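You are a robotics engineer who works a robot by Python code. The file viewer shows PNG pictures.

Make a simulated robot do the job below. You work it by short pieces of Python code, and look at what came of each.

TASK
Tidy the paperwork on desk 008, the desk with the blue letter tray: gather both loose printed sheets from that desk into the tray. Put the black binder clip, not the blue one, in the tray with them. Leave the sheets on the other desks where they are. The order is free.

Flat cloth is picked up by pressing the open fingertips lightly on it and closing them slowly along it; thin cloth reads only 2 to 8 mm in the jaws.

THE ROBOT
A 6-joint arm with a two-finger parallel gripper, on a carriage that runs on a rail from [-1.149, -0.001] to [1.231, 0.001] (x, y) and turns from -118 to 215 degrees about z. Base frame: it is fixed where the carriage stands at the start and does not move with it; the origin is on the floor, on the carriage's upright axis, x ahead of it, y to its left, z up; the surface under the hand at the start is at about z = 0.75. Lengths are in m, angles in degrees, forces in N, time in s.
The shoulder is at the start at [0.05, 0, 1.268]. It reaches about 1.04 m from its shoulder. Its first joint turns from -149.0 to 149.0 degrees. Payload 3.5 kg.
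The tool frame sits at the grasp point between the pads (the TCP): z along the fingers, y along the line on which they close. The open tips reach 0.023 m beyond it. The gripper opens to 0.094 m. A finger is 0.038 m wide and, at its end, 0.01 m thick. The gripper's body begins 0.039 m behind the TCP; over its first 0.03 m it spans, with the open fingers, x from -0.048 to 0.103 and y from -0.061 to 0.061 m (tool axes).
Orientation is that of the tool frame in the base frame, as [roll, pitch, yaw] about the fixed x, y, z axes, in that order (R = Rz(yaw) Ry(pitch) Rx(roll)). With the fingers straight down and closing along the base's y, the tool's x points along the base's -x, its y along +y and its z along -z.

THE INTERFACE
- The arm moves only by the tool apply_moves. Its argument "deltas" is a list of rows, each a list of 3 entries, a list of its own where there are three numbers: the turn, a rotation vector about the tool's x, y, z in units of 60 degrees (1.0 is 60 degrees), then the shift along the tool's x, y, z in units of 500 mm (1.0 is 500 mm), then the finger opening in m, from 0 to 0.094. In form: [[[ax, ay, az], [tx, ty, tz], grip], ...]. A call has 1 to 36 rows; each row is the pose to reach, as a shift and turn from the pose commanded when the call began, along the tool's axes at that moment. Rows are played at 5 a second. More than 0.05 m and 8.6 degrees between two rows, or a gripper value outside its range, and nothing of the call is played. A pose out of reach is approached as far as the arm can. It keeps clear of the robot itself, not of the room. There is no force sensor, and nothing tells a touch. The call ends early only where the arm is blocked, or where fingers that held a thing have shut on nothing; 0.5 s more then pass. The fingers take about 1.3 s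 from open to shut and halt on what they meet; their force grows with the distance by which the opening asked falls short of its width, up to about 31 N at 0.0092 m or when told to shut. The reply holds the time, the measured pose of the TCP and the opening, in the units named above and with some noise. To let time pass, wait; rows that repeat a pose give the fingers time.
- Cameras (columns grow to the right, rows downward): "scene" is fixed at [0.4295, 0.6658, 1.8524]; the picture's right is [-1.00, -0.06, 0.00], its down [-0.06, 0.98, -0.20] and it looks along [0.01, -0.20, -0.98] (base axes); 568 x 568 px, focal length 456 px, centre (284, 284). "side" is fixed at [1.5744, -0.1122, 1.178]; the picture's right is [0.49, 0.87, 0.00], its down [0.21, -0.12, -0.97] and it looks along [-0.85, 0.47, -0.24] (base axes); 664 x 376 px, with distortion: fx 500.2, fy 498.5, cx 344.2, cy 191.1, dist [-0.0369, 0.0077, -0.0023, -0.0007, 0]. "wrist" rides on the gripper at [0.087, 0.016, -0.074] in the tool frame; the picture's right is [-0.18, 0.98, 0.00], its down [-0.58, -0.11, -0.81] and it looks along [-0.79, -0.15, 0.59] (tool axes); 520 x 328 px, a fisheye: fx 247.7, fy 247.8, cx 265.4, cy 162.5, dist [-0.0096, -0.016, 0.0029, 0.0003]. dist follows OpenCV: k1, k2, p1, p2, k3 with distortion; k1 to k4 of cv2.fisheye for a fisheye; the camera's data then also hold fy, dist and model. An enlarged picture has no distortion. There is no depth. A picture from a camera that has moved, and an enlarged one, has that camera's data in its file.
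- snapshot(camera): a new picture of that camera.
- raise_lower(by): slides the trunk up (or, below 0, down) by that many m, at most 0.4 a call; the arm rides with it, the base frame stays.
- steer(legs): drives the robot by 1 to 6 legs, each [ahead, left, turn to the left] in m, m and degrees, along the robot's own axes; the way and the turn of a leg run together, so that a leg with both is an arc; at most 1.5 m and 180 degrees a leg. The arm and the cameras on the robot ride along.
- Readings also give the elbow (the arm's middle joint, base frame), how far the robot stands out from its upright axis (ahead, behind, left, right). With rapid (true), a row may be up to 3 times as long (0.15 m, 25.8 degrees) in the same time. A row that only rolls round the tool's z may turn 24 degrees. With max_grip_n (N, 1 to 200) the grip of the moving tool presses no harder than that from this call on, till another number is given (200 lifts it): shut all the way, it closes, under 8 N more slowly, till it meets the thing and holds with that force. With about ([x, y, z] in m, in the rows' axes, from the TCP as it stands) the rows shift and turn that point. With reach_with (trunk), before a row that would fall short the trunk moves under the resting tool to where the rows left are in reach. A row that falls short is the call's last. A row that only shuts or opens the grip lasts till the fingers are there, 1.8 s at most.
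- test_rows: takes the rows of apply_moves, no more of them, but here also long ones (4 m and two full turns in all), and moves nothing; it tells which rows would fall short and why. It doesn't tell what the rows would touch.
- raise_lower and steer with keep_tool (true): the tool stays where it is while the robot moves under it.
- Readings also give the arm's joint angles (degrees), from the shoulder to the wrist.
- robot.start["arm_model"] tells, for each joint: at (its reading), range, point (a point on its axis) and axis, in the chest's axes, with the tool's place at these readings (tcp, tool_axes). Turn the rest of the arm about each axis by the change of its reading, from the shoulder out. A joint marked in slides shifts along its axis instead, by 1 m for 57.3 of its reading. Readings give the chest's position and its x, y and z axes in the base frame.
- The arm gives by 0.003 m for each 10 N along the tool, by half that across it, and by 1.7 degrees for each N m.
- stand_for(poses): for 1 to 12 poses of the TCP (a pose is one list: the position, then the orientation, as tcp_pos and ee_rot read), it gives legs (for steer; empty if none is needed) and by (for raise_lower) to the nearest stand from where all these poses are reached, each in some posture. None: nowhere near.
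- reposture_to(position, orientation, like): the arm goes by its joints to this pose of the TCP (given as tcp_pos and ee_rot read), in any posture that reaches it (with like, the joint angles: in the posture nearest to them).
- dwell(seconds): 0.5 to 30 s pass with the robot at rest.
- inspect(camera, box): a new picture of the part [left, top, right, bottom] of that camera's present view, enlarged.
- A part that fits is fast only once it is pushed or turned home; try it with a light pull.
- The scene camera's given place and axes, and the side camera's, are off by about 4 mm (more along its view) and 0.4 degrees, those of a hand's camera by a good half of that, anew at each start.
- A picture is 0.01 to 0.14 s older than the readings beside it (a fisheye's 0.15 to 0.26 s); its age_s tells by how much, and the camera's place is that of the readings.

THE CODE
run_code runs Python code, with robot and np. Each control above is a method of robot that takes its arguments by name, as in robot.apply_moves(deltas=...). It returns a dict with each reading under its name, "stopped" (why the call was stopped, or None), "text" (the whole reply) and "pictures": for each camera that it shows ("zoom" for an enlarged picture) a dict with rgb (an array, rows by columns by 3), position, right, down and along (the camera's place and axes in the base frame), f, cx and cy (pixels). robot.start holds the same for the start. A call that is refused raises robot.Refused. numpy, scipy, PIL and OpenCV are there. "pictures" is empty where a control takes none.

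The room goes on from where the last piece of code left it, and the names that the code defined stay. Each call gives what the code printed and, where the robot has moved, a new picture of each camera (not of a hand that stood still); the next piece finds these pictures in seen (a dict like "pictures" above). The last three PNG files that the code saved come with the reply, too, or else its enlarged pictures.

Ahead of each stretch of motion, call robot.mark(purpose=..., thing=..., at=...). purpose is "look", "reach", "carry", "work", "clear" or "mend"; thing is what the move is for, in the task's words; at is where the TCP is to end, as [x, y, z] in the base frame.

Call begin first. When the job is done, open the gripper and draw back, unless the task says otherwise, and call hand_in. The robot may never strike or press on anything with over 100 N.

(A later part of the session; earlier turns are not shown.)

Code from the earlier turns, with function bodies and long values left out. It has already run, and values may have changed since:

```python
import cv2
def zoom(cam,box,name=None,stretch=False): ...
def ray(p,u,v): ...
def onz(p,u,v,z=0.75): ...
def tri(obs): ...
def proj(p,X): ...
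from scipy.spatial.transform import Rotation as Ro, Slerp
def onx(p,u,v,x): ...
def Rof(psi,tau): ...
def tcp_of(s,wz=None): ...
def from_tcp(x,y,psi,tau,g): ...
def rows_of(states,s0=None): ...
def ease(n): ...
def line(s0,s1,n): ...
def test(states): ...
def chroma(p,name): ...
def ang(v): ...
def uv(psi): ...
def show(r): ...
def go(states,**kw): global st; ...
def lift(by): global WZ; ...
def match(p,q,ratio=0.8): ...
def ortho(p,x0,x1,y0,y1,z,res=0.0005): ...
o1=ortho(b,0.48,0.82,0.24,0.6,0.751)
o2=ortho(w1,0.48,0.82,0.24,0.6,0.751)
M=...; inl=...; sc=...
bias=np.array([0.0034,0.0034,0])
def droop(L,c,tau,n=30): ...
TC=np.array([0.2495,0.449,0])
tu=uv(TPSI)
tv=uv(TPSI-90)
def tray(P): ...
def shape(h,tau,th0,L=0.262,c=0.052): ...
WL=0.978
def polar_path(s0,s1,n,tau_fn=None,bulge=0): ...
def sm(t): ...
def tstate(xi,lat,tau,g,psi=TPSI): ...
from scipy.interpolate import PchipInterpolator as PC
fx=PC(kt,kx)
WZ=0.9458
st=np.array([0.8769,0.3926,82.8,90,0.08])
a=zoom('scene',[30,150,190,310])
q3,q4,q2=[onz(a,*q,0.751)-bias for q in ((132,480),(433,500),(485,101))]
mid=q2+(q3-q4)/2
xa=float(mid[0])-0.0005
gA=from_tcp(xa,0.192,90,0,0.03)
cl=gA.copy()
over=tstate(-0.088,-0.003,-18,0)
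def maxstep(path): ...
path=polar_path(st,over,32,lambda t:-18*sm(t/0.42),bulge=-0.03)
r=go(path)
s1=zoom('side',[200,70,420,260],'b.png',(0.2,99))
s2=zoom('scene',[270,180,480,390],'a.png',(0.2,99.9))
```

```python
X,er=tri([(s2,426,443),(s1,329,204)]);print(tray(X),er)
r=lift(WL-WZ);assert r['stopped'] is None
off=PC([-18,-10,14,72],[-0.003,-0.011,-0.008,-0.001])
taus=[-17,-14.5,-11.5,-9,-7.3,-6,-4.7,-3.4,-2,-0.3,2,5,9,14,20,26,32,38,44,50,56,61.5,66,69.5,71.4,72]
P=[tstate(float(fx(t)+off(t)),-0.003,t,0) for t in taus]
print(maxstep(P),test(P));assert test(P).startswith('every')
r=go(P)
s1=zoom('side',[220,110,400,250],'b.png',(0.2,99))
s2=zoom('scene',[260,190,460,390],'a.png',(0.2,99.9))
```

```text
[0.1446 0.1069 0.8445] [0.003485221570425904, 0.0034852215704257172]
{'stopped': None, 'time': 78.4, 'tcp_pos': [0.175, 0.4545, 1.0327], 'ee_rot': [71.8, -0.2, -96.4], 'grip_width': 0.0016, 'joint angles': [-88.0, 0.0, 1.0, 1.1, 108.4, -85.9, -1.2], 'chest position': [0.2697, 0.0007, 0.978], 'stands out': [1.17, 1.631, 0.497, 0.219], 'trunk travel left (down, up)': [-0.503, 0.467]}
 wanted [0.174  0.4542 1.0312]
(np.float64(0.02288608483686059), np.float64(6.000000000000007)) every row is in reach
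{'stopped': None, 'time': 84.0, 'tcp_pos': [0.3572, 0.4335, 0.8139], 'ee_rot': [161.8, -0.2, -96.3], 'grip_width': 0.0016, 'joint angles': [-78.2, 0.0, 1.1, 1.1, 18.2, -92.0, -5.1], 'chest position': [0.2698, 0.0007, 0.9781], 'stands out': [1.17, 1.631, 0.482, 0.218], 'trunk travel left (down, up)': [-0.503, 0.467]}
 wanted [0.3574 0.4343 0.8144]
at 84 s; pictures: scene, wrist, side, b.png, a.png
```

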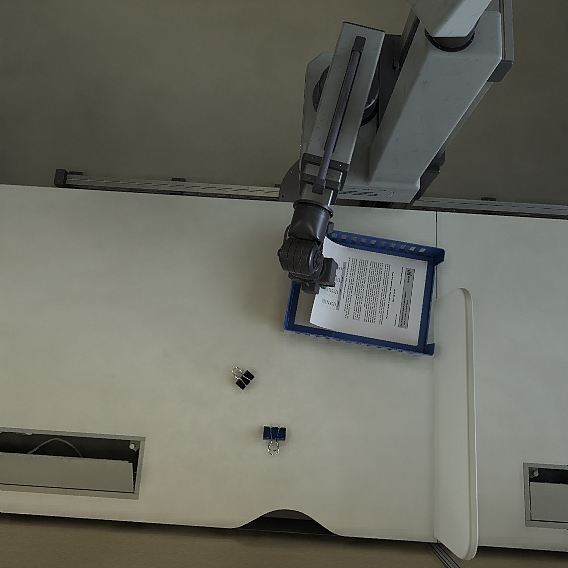

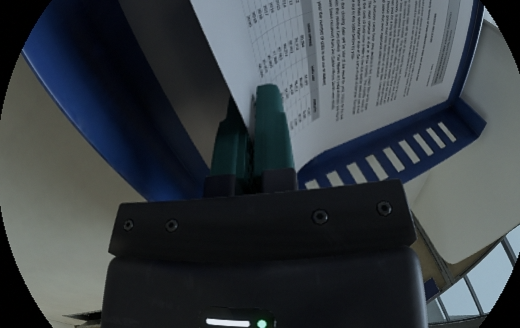

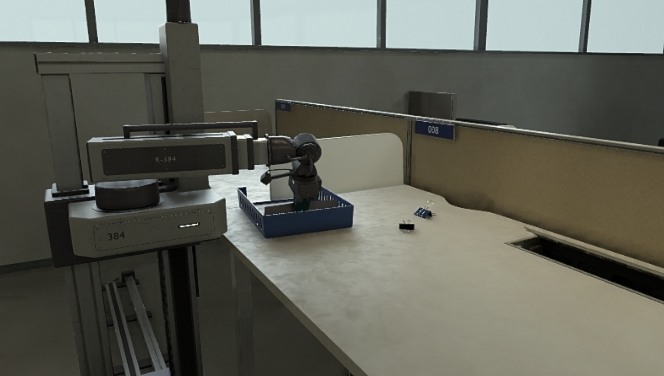

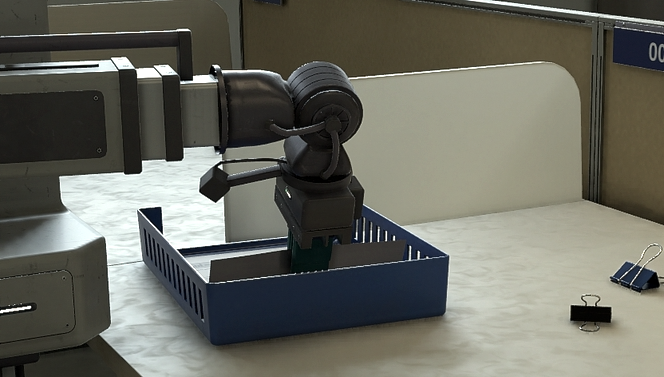

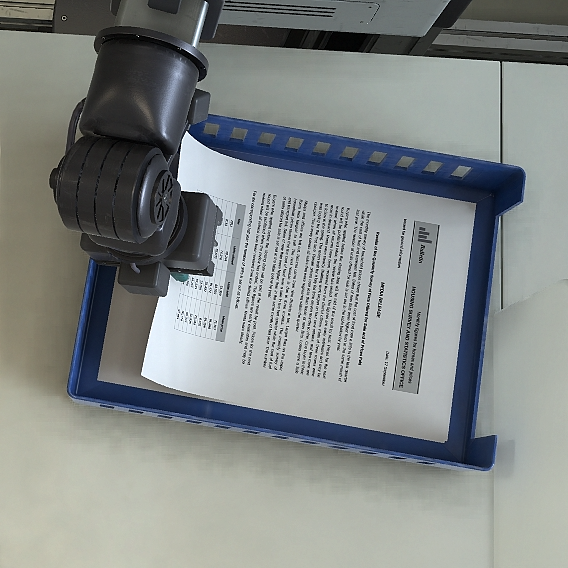

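```python
robot.mark(purpose='clear',thing='the second printed sheet in the tray',at=[float(x) for x in tcp_of(st,WZ+0.06)])
op=st.copy();op[4]=0.06
r=go([op]);assert r['stopped'] is None
r=lift(0.06);assert r['stopped'] is None
s2=zoom('scene',[260,190,460,390],'a.png',(0.2,99.9))
g=zoom('scene',[220,355,268,403],'b.png')
```

```text
{'stopped': None, 'time': 85.2, 'tcp_pos': [0.3571, 0.433, 0.8139], 'ee_rot': [161.8, -0.2, -96.3], 'grip_width': 0.0599, 'joint angles': [-78.2, 0.0, 1.0, 1.1, 18.2, -92.0, -5.1], 'chest position': [0.2697, 0.0007, 0.9781], 'stands out': [1.17, 1.631, 0.482, 0.219], 'trunk travel left (down, up)': [-0.503, 0.467]}
 wanted [0.3574 0.4343 0.8144]
{'stopped': None, 'time': 86.6, 'tcp_pos': [0.3582, 0.4343, 0.8747], 'ee_rot': [161.8, -0.2, -96.3], 'grip_width': 0.0599, 'joint angles': [-78.2, 0.0, 1.0, 1.1, 18.2, -91.9, -5.1], 'chest position': [0.272, 0.0007, 1.0382], 'stands out': [1.17, 1.631, 0.482, 0.219], 'trunk travel left (down, up)': [-0.563, 0.407]}
 wanted [0.3574 0.4343 0.8744]
at 87 s; pictures: scene, wrist, side, a.png, b.png
```

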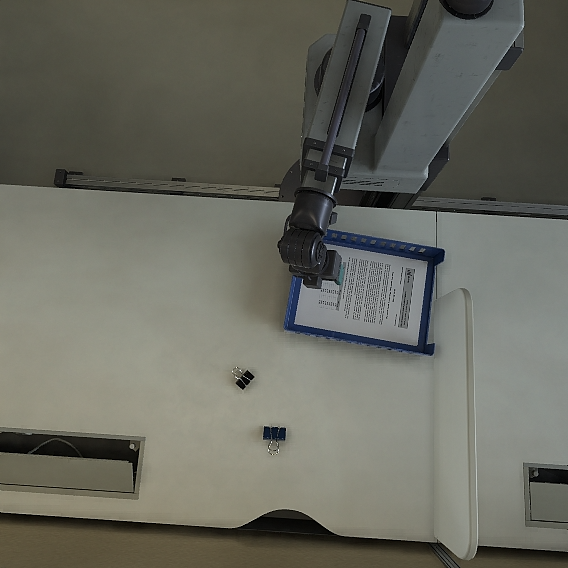

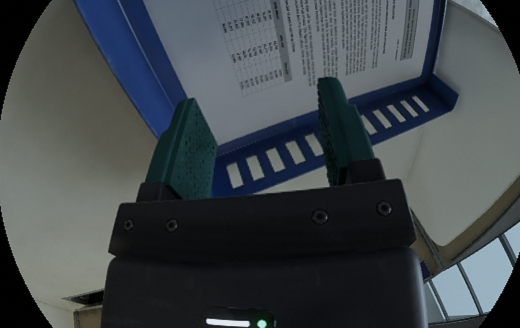

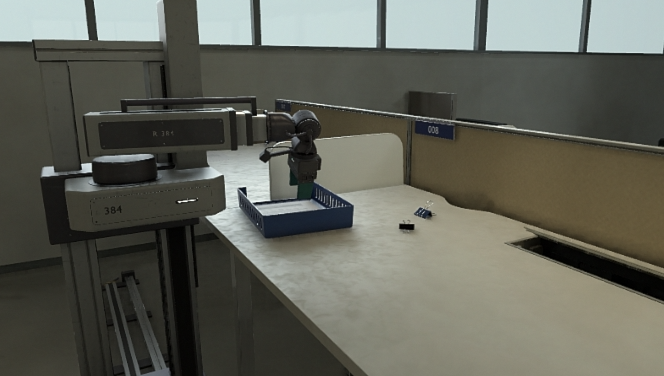

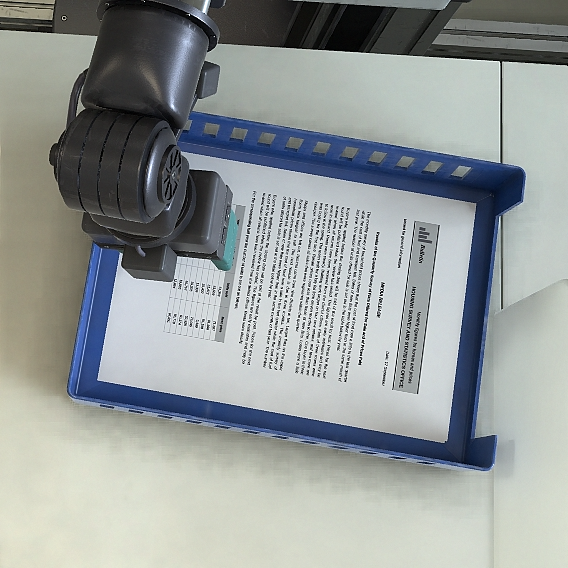

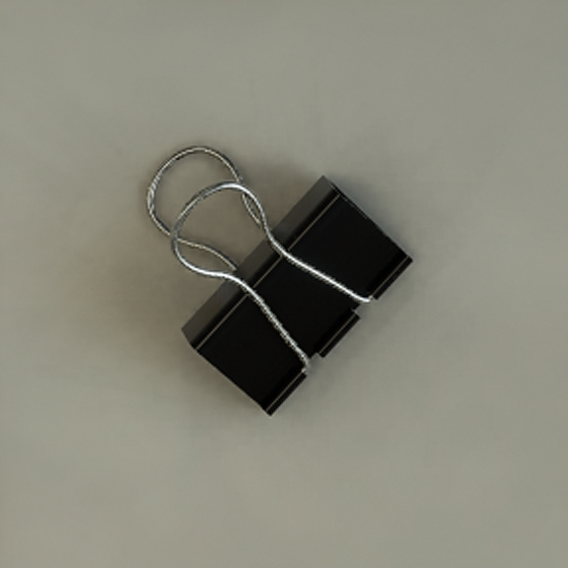

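```python
CL=np.array([0.520,0.6727,231,90,0.066])
robot.mark(purpose='reach',thing='the black binder clip',at=[0.520,0.6727,0.776])
P=line(st,CL,13);print(maxstep(P),test(P));assert test(P).startswith('every')
r=go(P)
w1=zoom('wrist',[170,0,350,130],'a.png')
s1=zoom('side',[350,140,470,250],'b.png',(0.2,99))
R=Rof(231,90);T=np.array([*r['tcp_pos'][:2],0.752])
for sx in(-0.0155,0.0095):
    for sy in (-0.0205,0.0205):print(sx,sy,proj(w1,T+R@np.array([sx,sy,0])),proj(s1,T+R@np.array([sx,sy,0])))
```

```text
(np.float64(0.03539758795424331), np.float64(7.2276279369179255)) every row is in reach
{'stopped': None, 'time': 89.8, 'tcp_pos': [0.5201, 0.6737, 0.8663], 'ee_rot': [179.7, 0.1, -39.2], 'grip_width': 0.0658, 'joint angles': [-73.6, 0.0, 8.6, 8.7, 0.2, -90.3, -67.4], 'chest position': [0.2709, 0.0, 1.0367], 'stands out': [1.17, 1.631, 0.728, 0.219], 'trunk travel left (down, up)': [-0.563, 0.407]}
 wanted [0.52   0.6727 0.866 ]
-0.0155 -0.0205 [224.2429 285.9328] [347.8218 298.1355]
-0.0155 0.0205 [342.2972 264.0624] [297.0391 295.483 ]
0.0095 -0.0205 [203.2833 211.7128] [346.7151 307.6904]
0.0095 0.0205 [334.3012 184.6694] [295.0459 304.9436]
at 90 s; pictures: scene, wrist, side, a.png, b.png
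```

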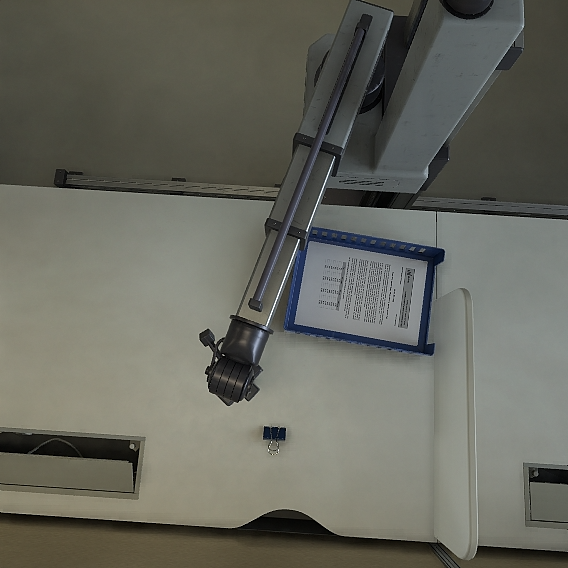

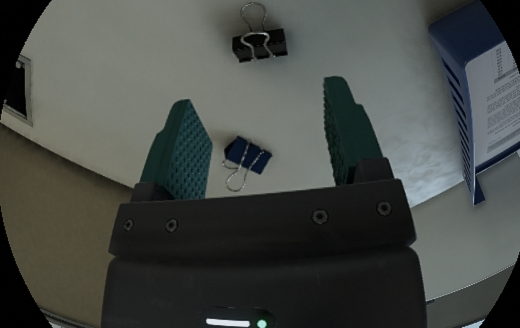

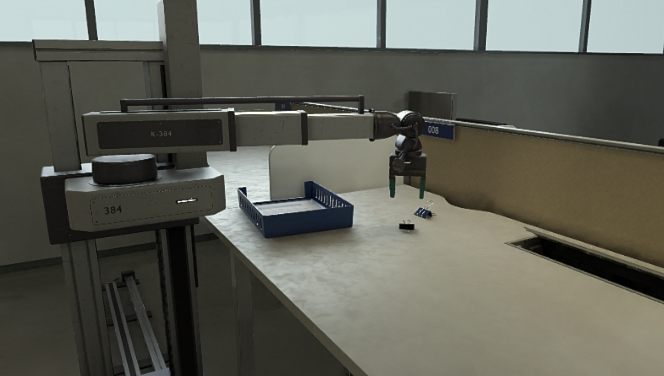

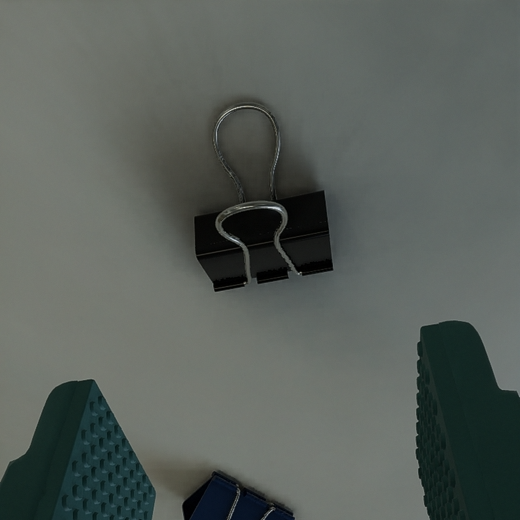

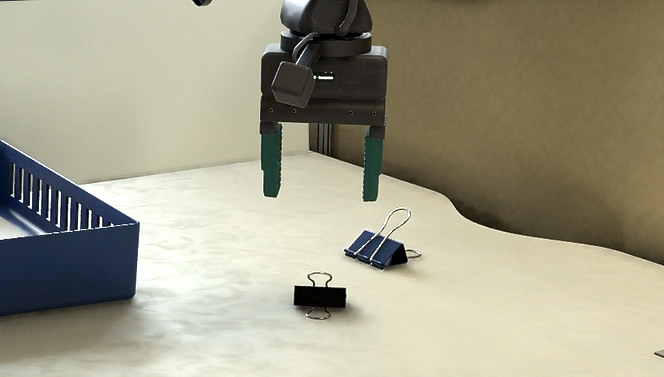

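```python
r=lift(0.9478-WZ);assert r['stopped'] is None
cl=st.copy();cl[4]=0
r=go([cl],max_grip_n=15)
assert 0.035<r['grip_width']<0.045
PL=TC-0.02*tu
robot.mark(purpose='carry',thing='the black binder clip, into the blue letter tray',at=[float(PL[0]),float(PL[1]),0.781])
r=lift(0.088)
w1=zoom('wrist',[160,20,380,200],'a.png')
s1=zoom('side',[350,140,470,250],'b.png',(0.2,99))
s3=zoom('side',[228,172,368,251],'c.png')
s2=zoom('scene',[290,215,450,375])
```

```text
{'stopped': None, 'time': 91.4, 'tcp_pos': [0.5203, 0.6722, 0.7768], 'ee_rot': [179.7, 0.2, -39.2], 'grip_width': 0.0658, 'joint angles': [-73.6, 0.0, 8.6, 8.7, 0.2, -90.3, -67.4], 'chest position': [0.2712, -0.0001, 0.9485], 'stands out': [1.17, 1.631, 0.727, 0.218], 'trunk travel left (down, up)': [-0.473, 0.497]}
 wanted [0.52   0.6727 0.7758]
{'stopped': None, 'time': 93.1, 'tcp_pos': [0.5204, 0.6721, 0.7768], 'ee_rot': [179.7, 0.2, -39.2], 'grip_width': 0.0407, 'joint angles': [-73.6, 0.0, 8.6, 8.7, 0.2, -90.3, -67.4], 'chest position': [0.2712, -0.0001, 0.9484], 'stands out': [1.17, 1.631, 0.727, 0.219], 'trunk travel left (down, up)': [-0.473, 0.497]}
 wanted [0.52   0.6727 0.7758]
{'stopped': None, 'time': 94.7, 'tcp_pos': [0.5201, 0.6728, 0.8644], 'ee_rot': [179.7, 0.2, -39.2], 'grip_width': 0.0407, 'joint angles': [-73.6, 0.0, 8.6, 8.7, 0.2, -90.3, -67.4], 'chest position': [0.2717, -0.0003, 1.0345], 'stands out': [1.17, 1.631, 0.727, 0.218], 'trunk travel left (down, up)': [-0.561, 0.409]}
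 wanted [0.52   0.6727 0.8638]
at 95 s; pictures: scene, wrist, side, a.png, b.png, c.png
```

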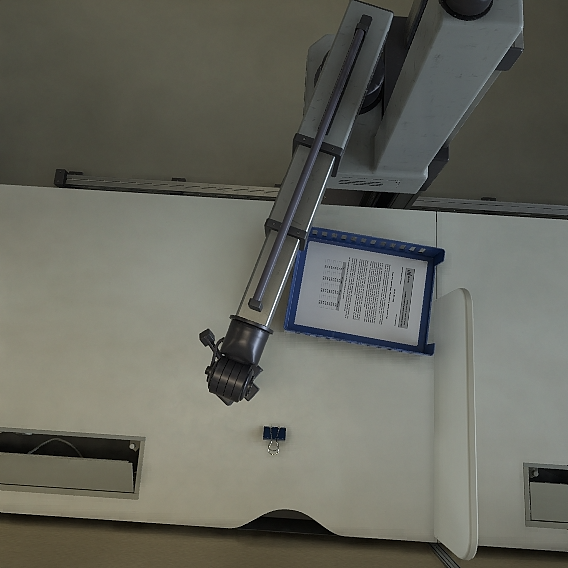

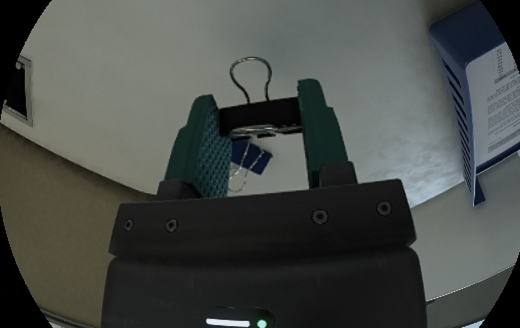

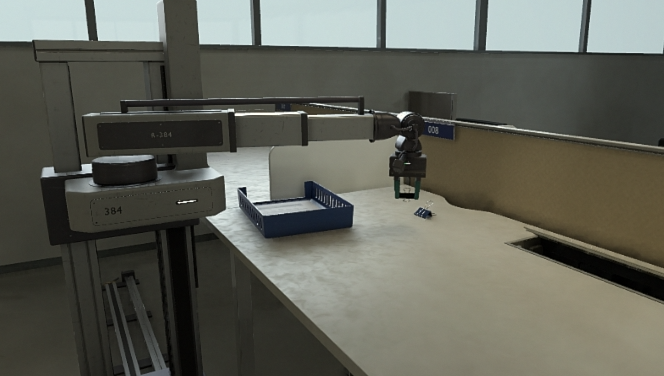

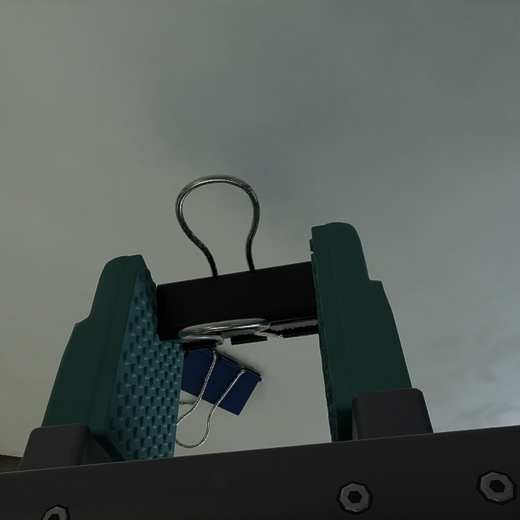

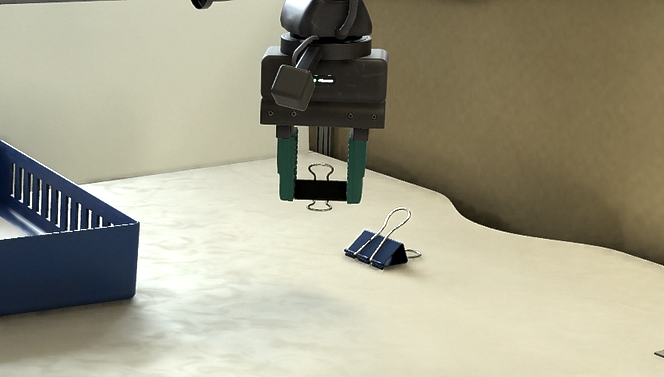

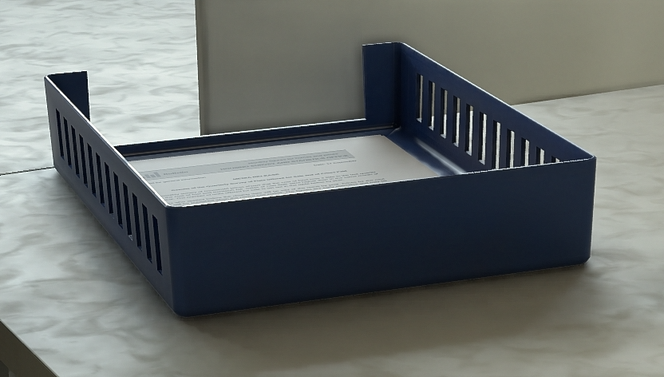

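```python
s2=zoom('scene',[260,190,460,390])
print(tri([(s2,445,442),(s3,382,135)]))
P=line(st,np.array([PL[0],PL[1],245,90,0]),13);print(maxstep(P),test(P));assert test(P).startswith('every')
r=go(P)
w1=zoom('wrist',[110,0,420,170],'a.png')
o1=ortho(s2,0.08,0.42,0.32,0.58,0.755);o2=ortho(w1,0.08,0.42,0.32,0.58,0.755)
P_,Q_=match({'rgb':o2},{'rgb':o1},0.85)
M,inl=cv2.estimateAffinePartial2D(P_,Q_,ransacReprojThreshold=3)
sc=np.hypot(M[0,0],M[0,1]);print(inl.sum(),sc,'paper z',w1['position'][2]-(w1['position'][2]-0.755)*sc)
```

```text
(array([0.1151, 0.5694, 0.7515]), [0.0024185330273000156, 0.0024185330272999423])
(np.float64(0.0406660114424445), np.float64(1.6875135235745264)) would fall short: row 13 (row 13: the arm would meet the robot's body; short by 0.008 m and 0.0 degrees; no clear posture reaches the last pose from here; with reach_with the robot looks for a place from which the rows are in reach)
Traceback (most recent call last):
  File "code38", line 4, in <module>
    P=line(st,np.array([PL[0],PL[1],245,90,0]),13);print(maxstep(P),test(P));assert test(P).startswith('every')
                                                                                    ~~~~~~~~~~~~~~~~~~^^^^^^^^^
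AssertionError
at 95 s; pictures: scene, wrist, side, 222_zoom.png
```

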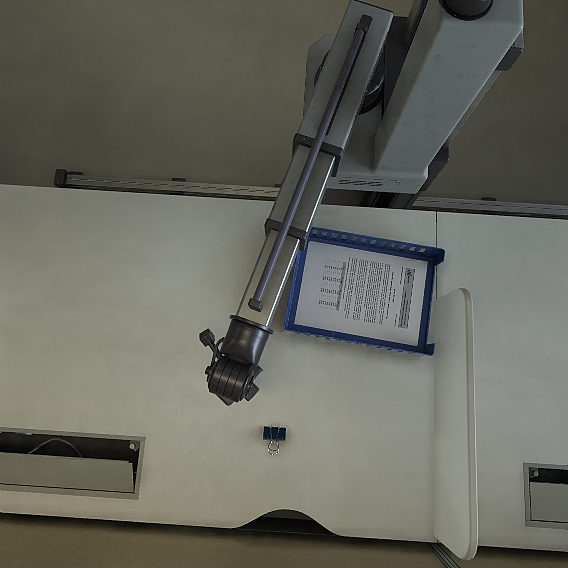

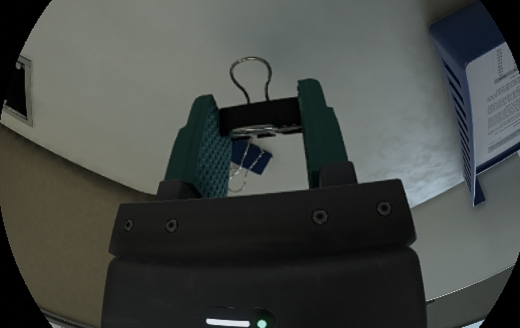

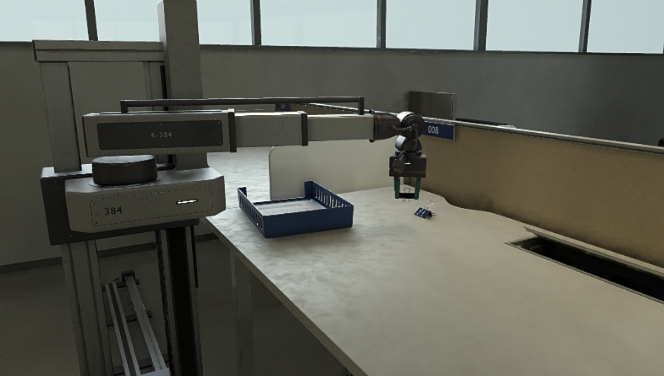

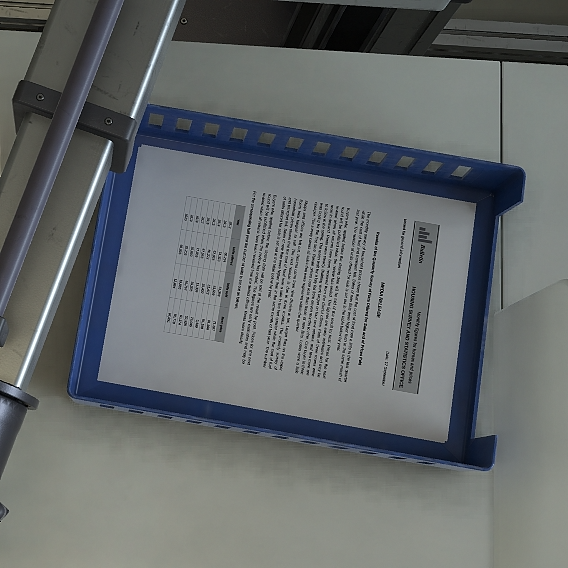

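```python
PL=TC-0.05*tu+0.015*tv
robot.mark(purpose='carry',thing='the black binder clip, into the blue letter tray',at=[float(PL[0]),float(PL[1]),0.780])
P=line(st,np.array([PL[0],PL[1],240,90,0]),12);print(maxstep(P),test(P));assert test(P).startswith('every')
r=go(P)
w1=zoom('wrist',[110,0,420,170],'a.png')
o1=ortho(s2,0.08,0.42,0.32,0.58,0.754);o2=ortho(w1,0.08,0.42,0.32,0.58,0.754)
P_,Q_=match({'rgb':o2},{'rgb':o1},0.85)
M,inl=cv2.estimateAffinePartial2D(P_,Q_,ransacReprojThreshold=3)
sc=np.hypot(M[0,0],M[0,1]);print(inl.sum(),sc,'paper z',w1['position'][2]-(w1['position'][2]-0.754)*sc)
```

```text
(np.float64(0.03965783061407363), np.float64(1.1646857029613724)) every row is in reach
{'stopped': 'stopped in row 7: the held thing left the tool; the commanded pose is now the measured one', 'time': 96.5, 'tcp_pos': [0.3928, 0.5494, 0.8642], 'ee_rot': [179.9, 0.2, -33.8], 'grip_width': 0.016, 'joint angles': [-82.7, 0.0, 4.3, 4.4, 0.2, -90.0, -63.6], 'chest position': [0.2721, 0.0008, 1.0361], 'stands out': [1.17, 1.631, 0.603, 0.219], 'trunk travel left (down, up)': [-0.561, 0.409]}
 wanted [0.3008 0.4585 0.8638]
95 1.0093712876039878 paper z 0.7522859914972306
at 97 s; pictures: scene, wrist, side, a.png
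```

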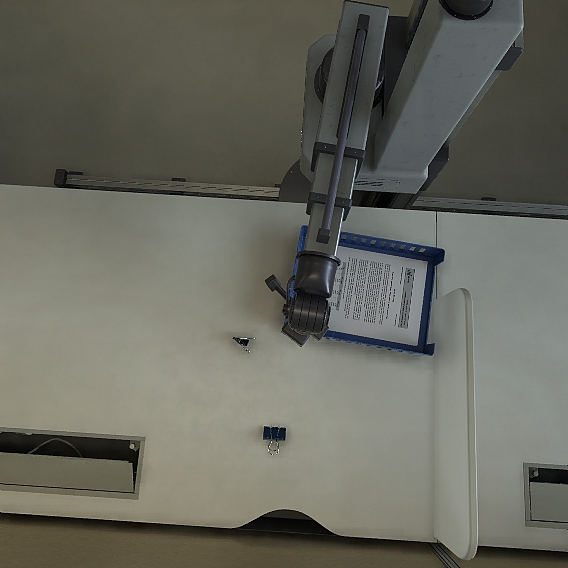

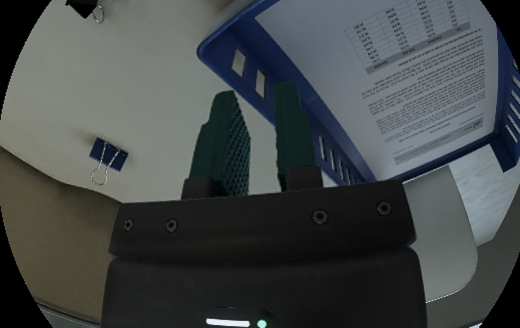

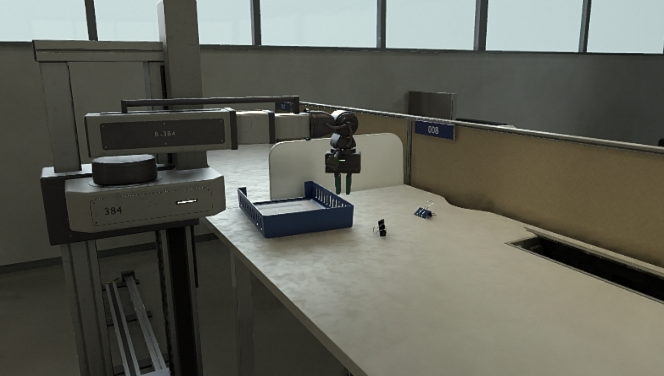

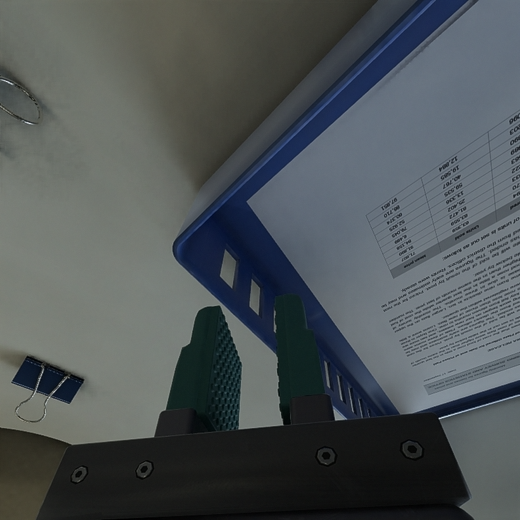

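```python
print(r['text'])
st=np.array([0.3928,0.5494,236.2,90,0.016])
g=zoom('scene',[220,320,268,368],'a.png')
h=zoom('side',[350,210,410,244],'b.png')
w1=zoom('wrist',[50,0,130,50],'c.png')
```

```text
time: 96.5
tcp_pos: [0.3928, 0.5494, 0.8642]
ee_rot: [179.9, 0.2, -33.8]
grip_width: 0.016
joint angles: [-82.7, 0.0, 4.3, 4.4, 0.2, -90.0, -63.6]
elbow: [0.3788, 0.4501, 1.0383]
joints allow a turn about the tool's z of: [230.0, -100.0]
trunk travel left (down, up): [-0.561, 0.409]
robot x, y, heading: [0.2708, 0.0048, -0.3]
stands out: [1.17, 1.631, 0.603, 0.219]
chest position: [0.2721, 0.0008, 1.0361]
chest axes: [[1.0, -0.0015, 0.0], [0.0015, 1.0, 0.0001], [0.0, -0.0001, 1.0]]
stopped in row 7: the held thing left the tool; the commanded pose is now the measured one
at 97 s; pictures: a.png, b.png, c.png
```

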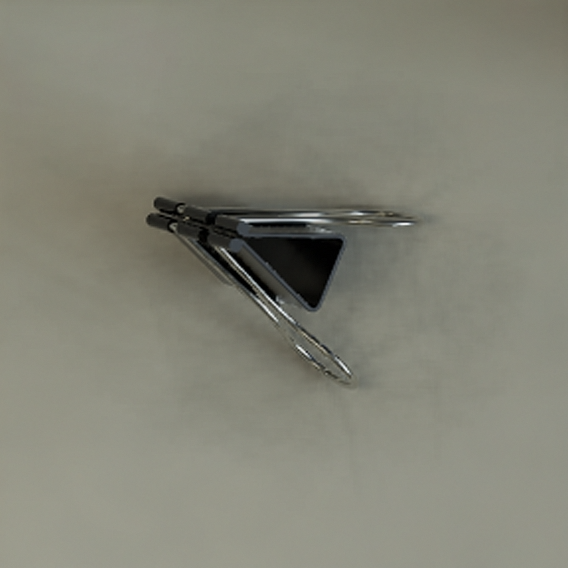

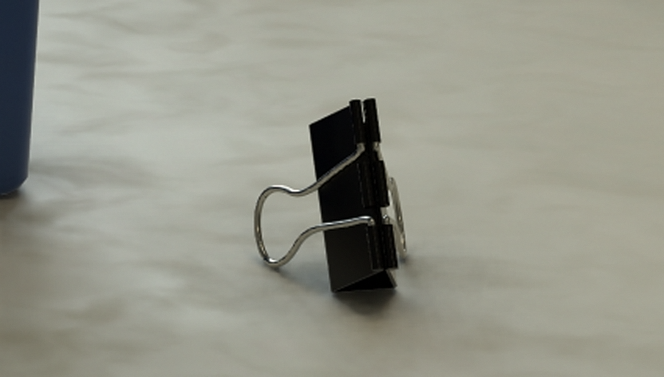

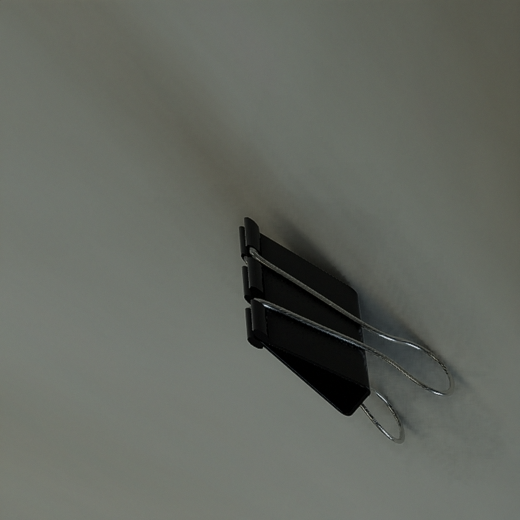

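```python
gb=dict(g);gb['position']=g['position']-np.array([0.002,0.0025,0])
pts={'jt':[(gb,240,237),(h,362,101),(w1,255,342)],'jb':[(gb,154,211),(h,384,268),(w1,246,223)],
 'bt1':[(gb,345,237),(h,309,124),(w1,370,394)],'bt2':[(gb,316,310),(w1,348,416)],'bb1':[(h,332,292),(w1,357,291)],
 'h1':[(gb,420,220),(h,256,232),(w1,449,385)],'h2':[(gb,350,382),(w1,402,438)]}
C={}
for k,v in pts.items():
    C[k],er=tri(v);print(k,C[k],np.round(er,4))
ax=C['jt']-C['jb'];print(np.linalg.norm(ax));ax/=np.linalg.norm(ax);print(ax,ang(ax),np.degrees(np.arccos(ax[2])))
ax2=C['bt1']-C['bb1'];print(np.linalg.norm(ax2));ax2/=np.linalg.norm(ax2);print(ax2,ang(ax2),np.degrees(np.arccos(ax2[2])))
bm=(C['bt1']+C['bt2'])/2;sy=bm-C['jt'];print(np.linalg.norm(sy),ang(sy),np.degrees(np.arcsin(sy[2]/np.linalg.norm(sy))),ang(C['bt2']-C['bt1'])+90,ang(C['h2']-C['h1'])+90)
print('handle neck',tri([(h,305,192),(w1,385,358)]))
```

```text
jt [0.534  0.5859 0.7976] [0.0006 0.0023 0.0024]
jb [0.555  0.5788 0.7627] [0.0006 0.0018 0.0015]
bt1 [0.5142 0.584  0.7866] [0.0003 0.0022 0.0023]
bt2 [0.5189 0.5984 0.7883] [0.0006 0.0006]
bb1 [0.5356 0.577  0.7512] [0.0017 0.0017]
h1 [0.5028 0.5773 0.7574] [0.0014 0.0027 0.0033]
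h2 [0.513  0.6108 0.7626] [0.0004 0.0004]
0.041366036041227204
[-0.5066  0.1706  0.8451] 161.38987862704886 32.31490413532505
0.041928463056564946
[-0.5092  0.1661  0.8445] 161.9299458471143 32.38508374027227
0.02085159347896648 163.06508352475436 -29.1483903549713 161.9570168598517 163.0565892739799
handle neck (array([0.5187, 0.5797, 0.7709]), [0.0014164547801741633, 0.0014164547801739237])
at 97 s; pictures: none, as the robot has not moved
```

```python
cpsi=162.3;ctau=122.3
Rg=Rof(cpsi,ctau);print(Rg)
topc=(bm+C['jt'])/2-np.array([-0.0002,0,0.001])
Tg=topc-0.014*Rg[:,2];print(topc,Tg)
robot.mark(purpose='mend',thing='the black binder clip that fell on the desk',at=[float(x) for x in Tg])
G=from_tcp(Tg[0],Tg[1],cpsi,ctau,0.048)
P=line(st,G,16)
for p_ in P:p_[4]=0.048
print(maxstep(P),test(P));assert test(P).startswith('every')
r=go(P,max_grip_n=200)
w2=zoom('wrist',[150,0,400,170],'a.png')
h2=zoom('side',[290,140,430,250],'b.png',(0.2,99))
for k in C:print(k,proj(w2,C[k]-np.array([0,0,0.001])))
```

```text
[[-0.304  -0.8052  0.5091]
 [-0.9527  0.257  -0.1625]
 [ 0.     -0.5344 -0.8453]]
[0.5255 0.5885 0.7916] [0.5184 0.5908 0.8034]
(np.float64(0.015378091284325303), np.float64(7.866231558989963)) every row is in reach
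{'stopped': None, 'time': 100.4, 'tcp_pos': [0.5162, 0.59, 0.8901], 'ee_rot': [-147.7, 0.0, -107.7], 'grip_width': 0.0478, 'joint angles': [-80.2, 0.0, 6.5, 6.5, -32.0, -94.1, 6.5], 'chest position': [0.272, 0.0009, 1.0361], 'stands out': [1.17, 1.631, 0.665, 0.219], 'trunk travel left (down, up)': [-0.561, 0.409]}
 wanted [0.5184 0.5908 0.8904]
jt [311.7457 233.0526]
jb [301.3668 189.5513]
bt1 [365.1245 204.7609]
bt2 [360.3406 243.2427]
bb1 [346.5598 162.8037]
h1 [416.268 145.236]
h2 [399.1723 236.7711]
at 100 s; pictures: scene, wrist, side, a.png, b.png
```

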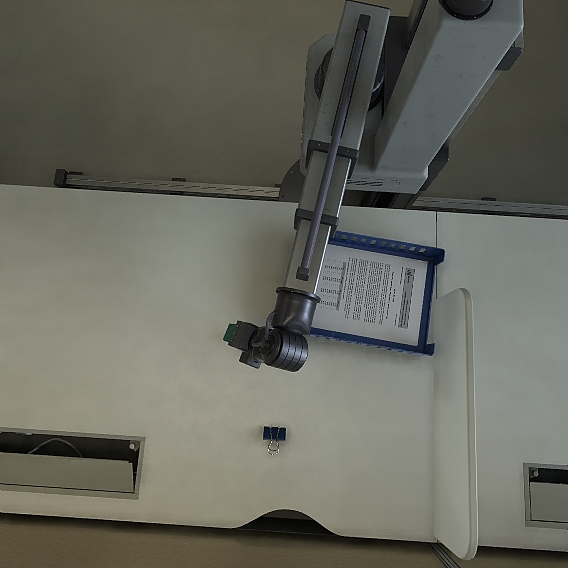

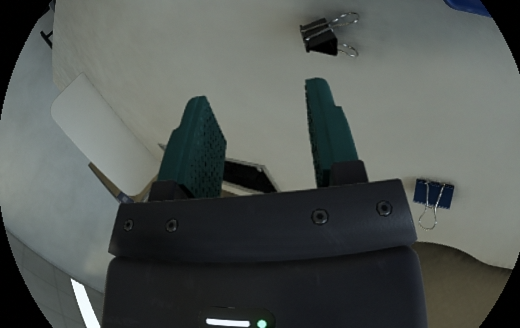

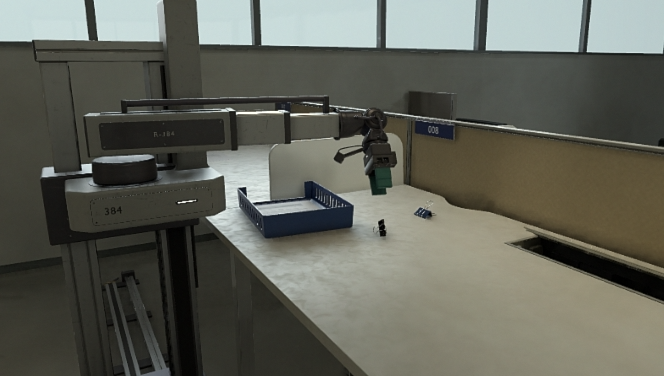

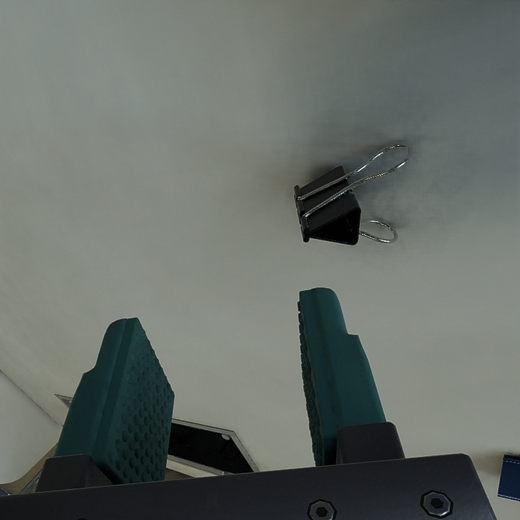

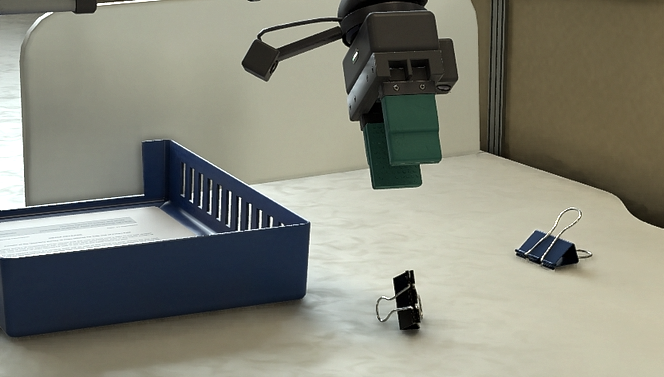

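```python
r=lift(Tg[2]-tcp_of(st)[2])
w2=zoom('wrist',[170,20,360,170],'a.png')
h2=zoom('side',[320,170,430,250],'b.png',(0.2,99))
Rm=Ro.from_euler('xyz',r['ee_rot'],degrees=True).as_matrix();Tm=np.array(r['tcp_pos'])
for k in C:print(k,proj(w2,C[k]-np.array([0,0,0.001])),Rm.T@(C[k]-np.array([0,0,0.001])-Tm))
for sx in(-0.019,0.019):
    for sy in (-0.024,0.024):print(sx,sy,proj(w2,Tm+Rm@np.array([sx,sy,0.023])))
```

```text
{'stopped': None, 'time': 102.0, 'tcp_pos': [0.5167, 0.5907, 0.8037], 'ee_rot': [-147.7, 0.0, -107.7], 'grip_width': 0.0478, 'joint angles': [-80.1, 0.0, 6.5, 6.5, -32.0, -94.1, 6.5], 'chest position': [0.2712, 0.0012, 0.9499], 'stands out': [1.17, 1.631, 0.665, 0.218], 'trunk travel left (down, up)': [-0.474, 0.496]}
 wanted [0.5184 0.5908 0.8034]
jt [212.7218 369.7858] [-0.0007 -0.0114  0.0156]
jb [220.3321 258.1507] [-0.0003 -0.0114  0.0569]
bt1 [301.4336 332.9972] [0.0072 0.0099 0.0151]
bt2 [305.6811 386.3456] [-0.008   0.0089  0.0137]
bb1 [294.287  219.5746] [0.0073 0.0098 0.057 ]
h1 [400.2178 218.7511] [0.017  0.033  0.0351]
h2 [391.1255 353.6901] [-0.018   0.0306  0.0305]
-0.019 -0.024 [185.2677 403.0997]
-0.019 0.024 [368.4633 380.7703]
0.019 -0.024 [133.358  287.5184]
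0.019 0.024 [362.9181 251.8045]
at 102 s; pictures: scene, wrist, side, a.png, b.png
```

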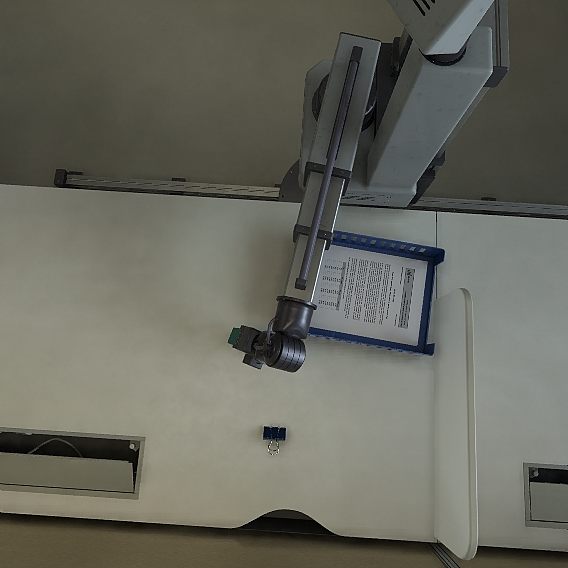

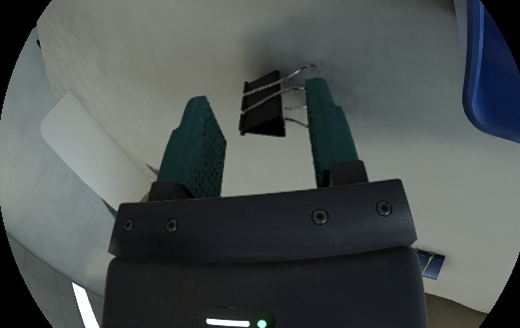

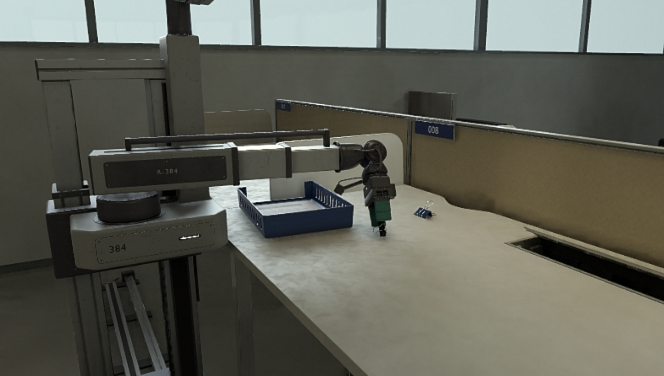

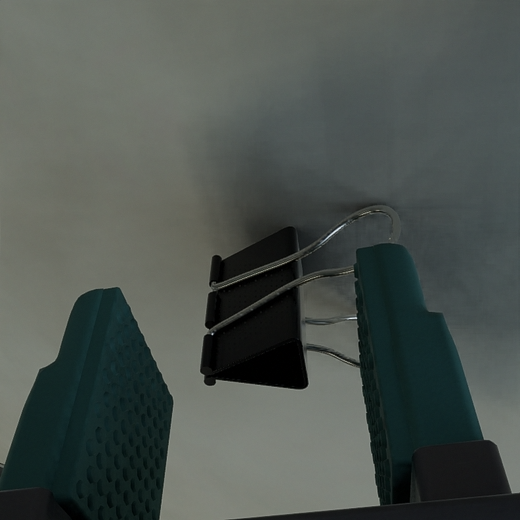

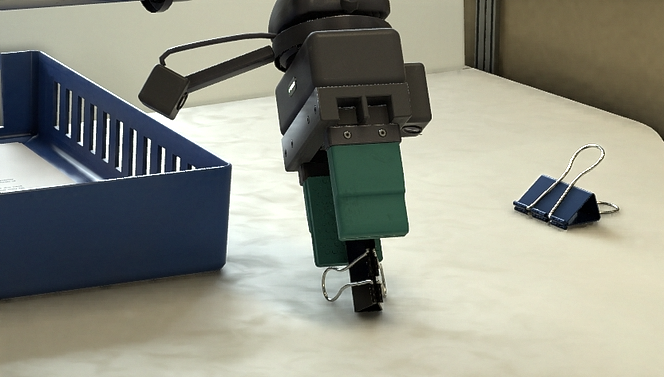

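```python
cl=st.copy();cl[4]=0
r=go([cl])
w3=zoom('wrist',[170,20,360,170],'c.png')
assert 0.018<r['grip_width']<0.027
Wg=WZ
r=lift(0.088)
w4=zoom('wrist',[170,20,360,170],'a.png')
h2=zoom('side',[310,130,440,225],'b.png',(0.2,99))
```

```text
{'stopped': None, 'time': 103.0, 'tcp_pos': [0.5168, 0.5906, 0.8038], 'ee_rot': [-147.7, 0.0, -107.7], 'grip_width': 0.0224, 'joint angles': [-80.1, 0.0, 6.5, 6.5, -32.1, -94.1, 6.5], 'chest position': [0.2712, 0.0012, 0.9499], 'stands out': [1.17, 1.631, 0.665, 0.219], 'trunk travel left (down, up)': [-0.474, 0.496]}
 wanted [0.5184 0.5908 0.8034]
{'stopped': None, 'time': 104.3, 'tcp_pos': [0.5167, 0.5903, 0.8925], 'ee_rot': [-147.8, 0.0, -107.7], 'grip_width': 0.0224, 'joint angles': [-80.1, 0.0, 6.5, 6.5, -32.0, -94.1, 6.5], 'chest position': [0.271, 0.0005, 1.0377], 'stands out': [1.17, 1.631, 0.665, 0.218], 'trunk travel left (down, up)': [-0.562, 0.408]}
 wanted [0.5184 0.5908 0.8914]
at 104 s; pictures: scene, wrist, side, c.png, a.png, b.png
```

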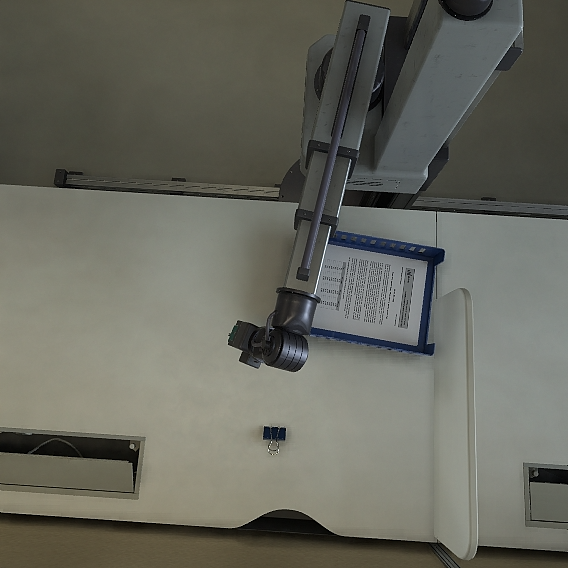

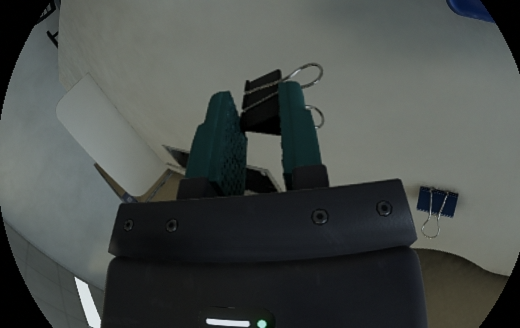

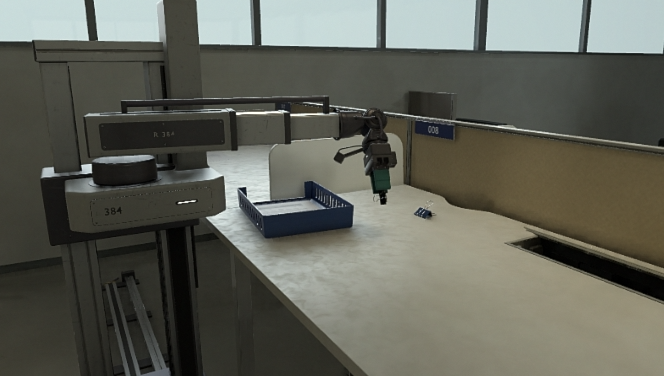

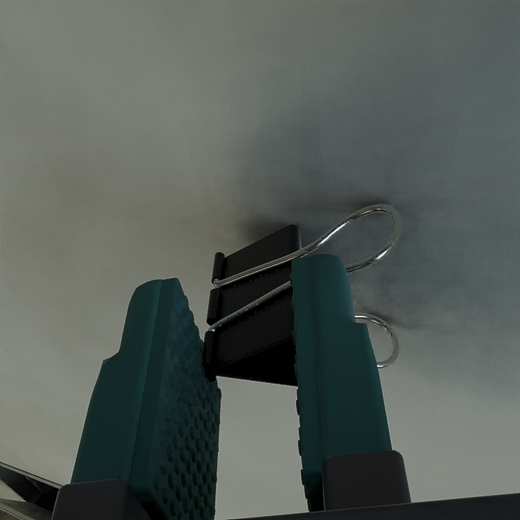

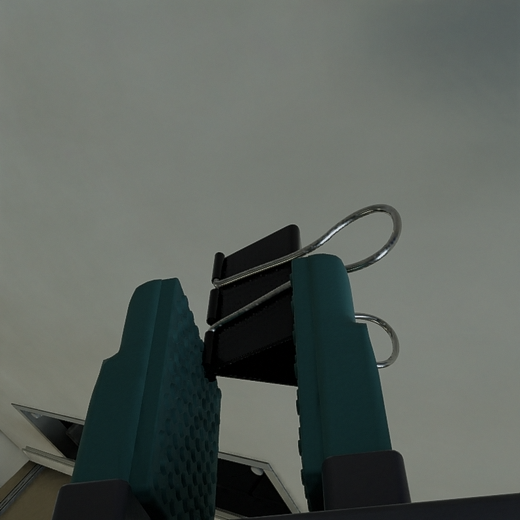

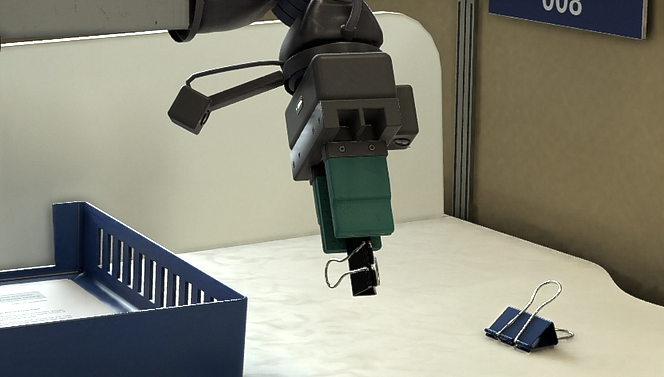

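```python
ok=None
for wx,wy,ps in ((0.277,0.505,148),(0.28,0.505,152),(0.283,0.50,158),(0.283,0.49,165)):
    P=line(st,np.array([wx,wy,ps,ctau,0]),12);t=test(P);print(wx,wy,ps,t[:110],tray(tcp_of(P[-1])))
    if t.startswith('every'):ok=P;break
assert ok is not None
Te=tcp_of(ok[-1],Wg+0.004);Re=Rof(*ok[-1][2:4])
for q in ([0,-0.013,0.057],[0.019,-0.036,0.023],[-0.019,-0.036,0.023],[-0.048,0.061,0.039],[0.103,0.061,0.039]):print(q,tray(Te+Re@np.array(q)))
robot.mark(purpose='carry',thing='the black binder clip, into the blue letter tray',at=[float(x) for x in Te])
assert tray(Te)[0]>-0.12
r=go(ok)
w4=zoom('wrist',[170,20,360,170],'a.png')
w1=zoom('wrist',[110,0,420,170])
o1=ortho(s2,0.08,0.42,0.32,0.58,0.754);o2=ortho(w1,0.08,0.42,0.32,0.58,0.754)
P_,Q_=match({'rgb':o2},{'rgb':o1},0.85)
M,inl=cv2.estimateAffinePartial2D(P_,Q_,ransacReprojThreshold=3)
sc=np.hypot(M[0,0],M[0,1]);print(inl.sum(),sc,'paper z',w1['position'][2]-(w1['position'][2]-0.754)*sc)
```

```text
0.277 0.505 148 every row is in reach [-0.104   0.0186  0.8914]
[0, -0.013, 0.057] [-0.1414  0.0006  0.7662]
[0.019, -0.036, 0.023] [-0.1342 -0.0171  0.8072]
[-0.019, -0.036, 0.023] [-0.1508  0.0172  0.8072]
[-0.048, 0.061, 0.039] [-0.0973  0.0752  0.7418]
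[0.103, 0.061, 0.039] [-0.0316 -0.0607  0.7418]
{'stopped': None, 'time': 107.1, 'tcp_pos': [0.3532, 0.4544, 0.8913], 'ee_rot': [-147.7, 0.0, -121.9], 'grip_width': 0.0224, 'joint angles': [-95.3, 0.0, 3.0, 3.0, -26.7, -108.7, 32.5], 'chest position': [0.2709, 0.0006, 1.0373], 'stands out': [1.17, 1.631, 0.552, 0.218], 'trunk travel left (down, up)': [-0.562, 0.408]}
 wanted [0.3549 0.4563 0.8914]
21 1.003183841081158 paper z 0.7533934782740395
at 107 s; pictures: scene, wrist, side, a.png
```

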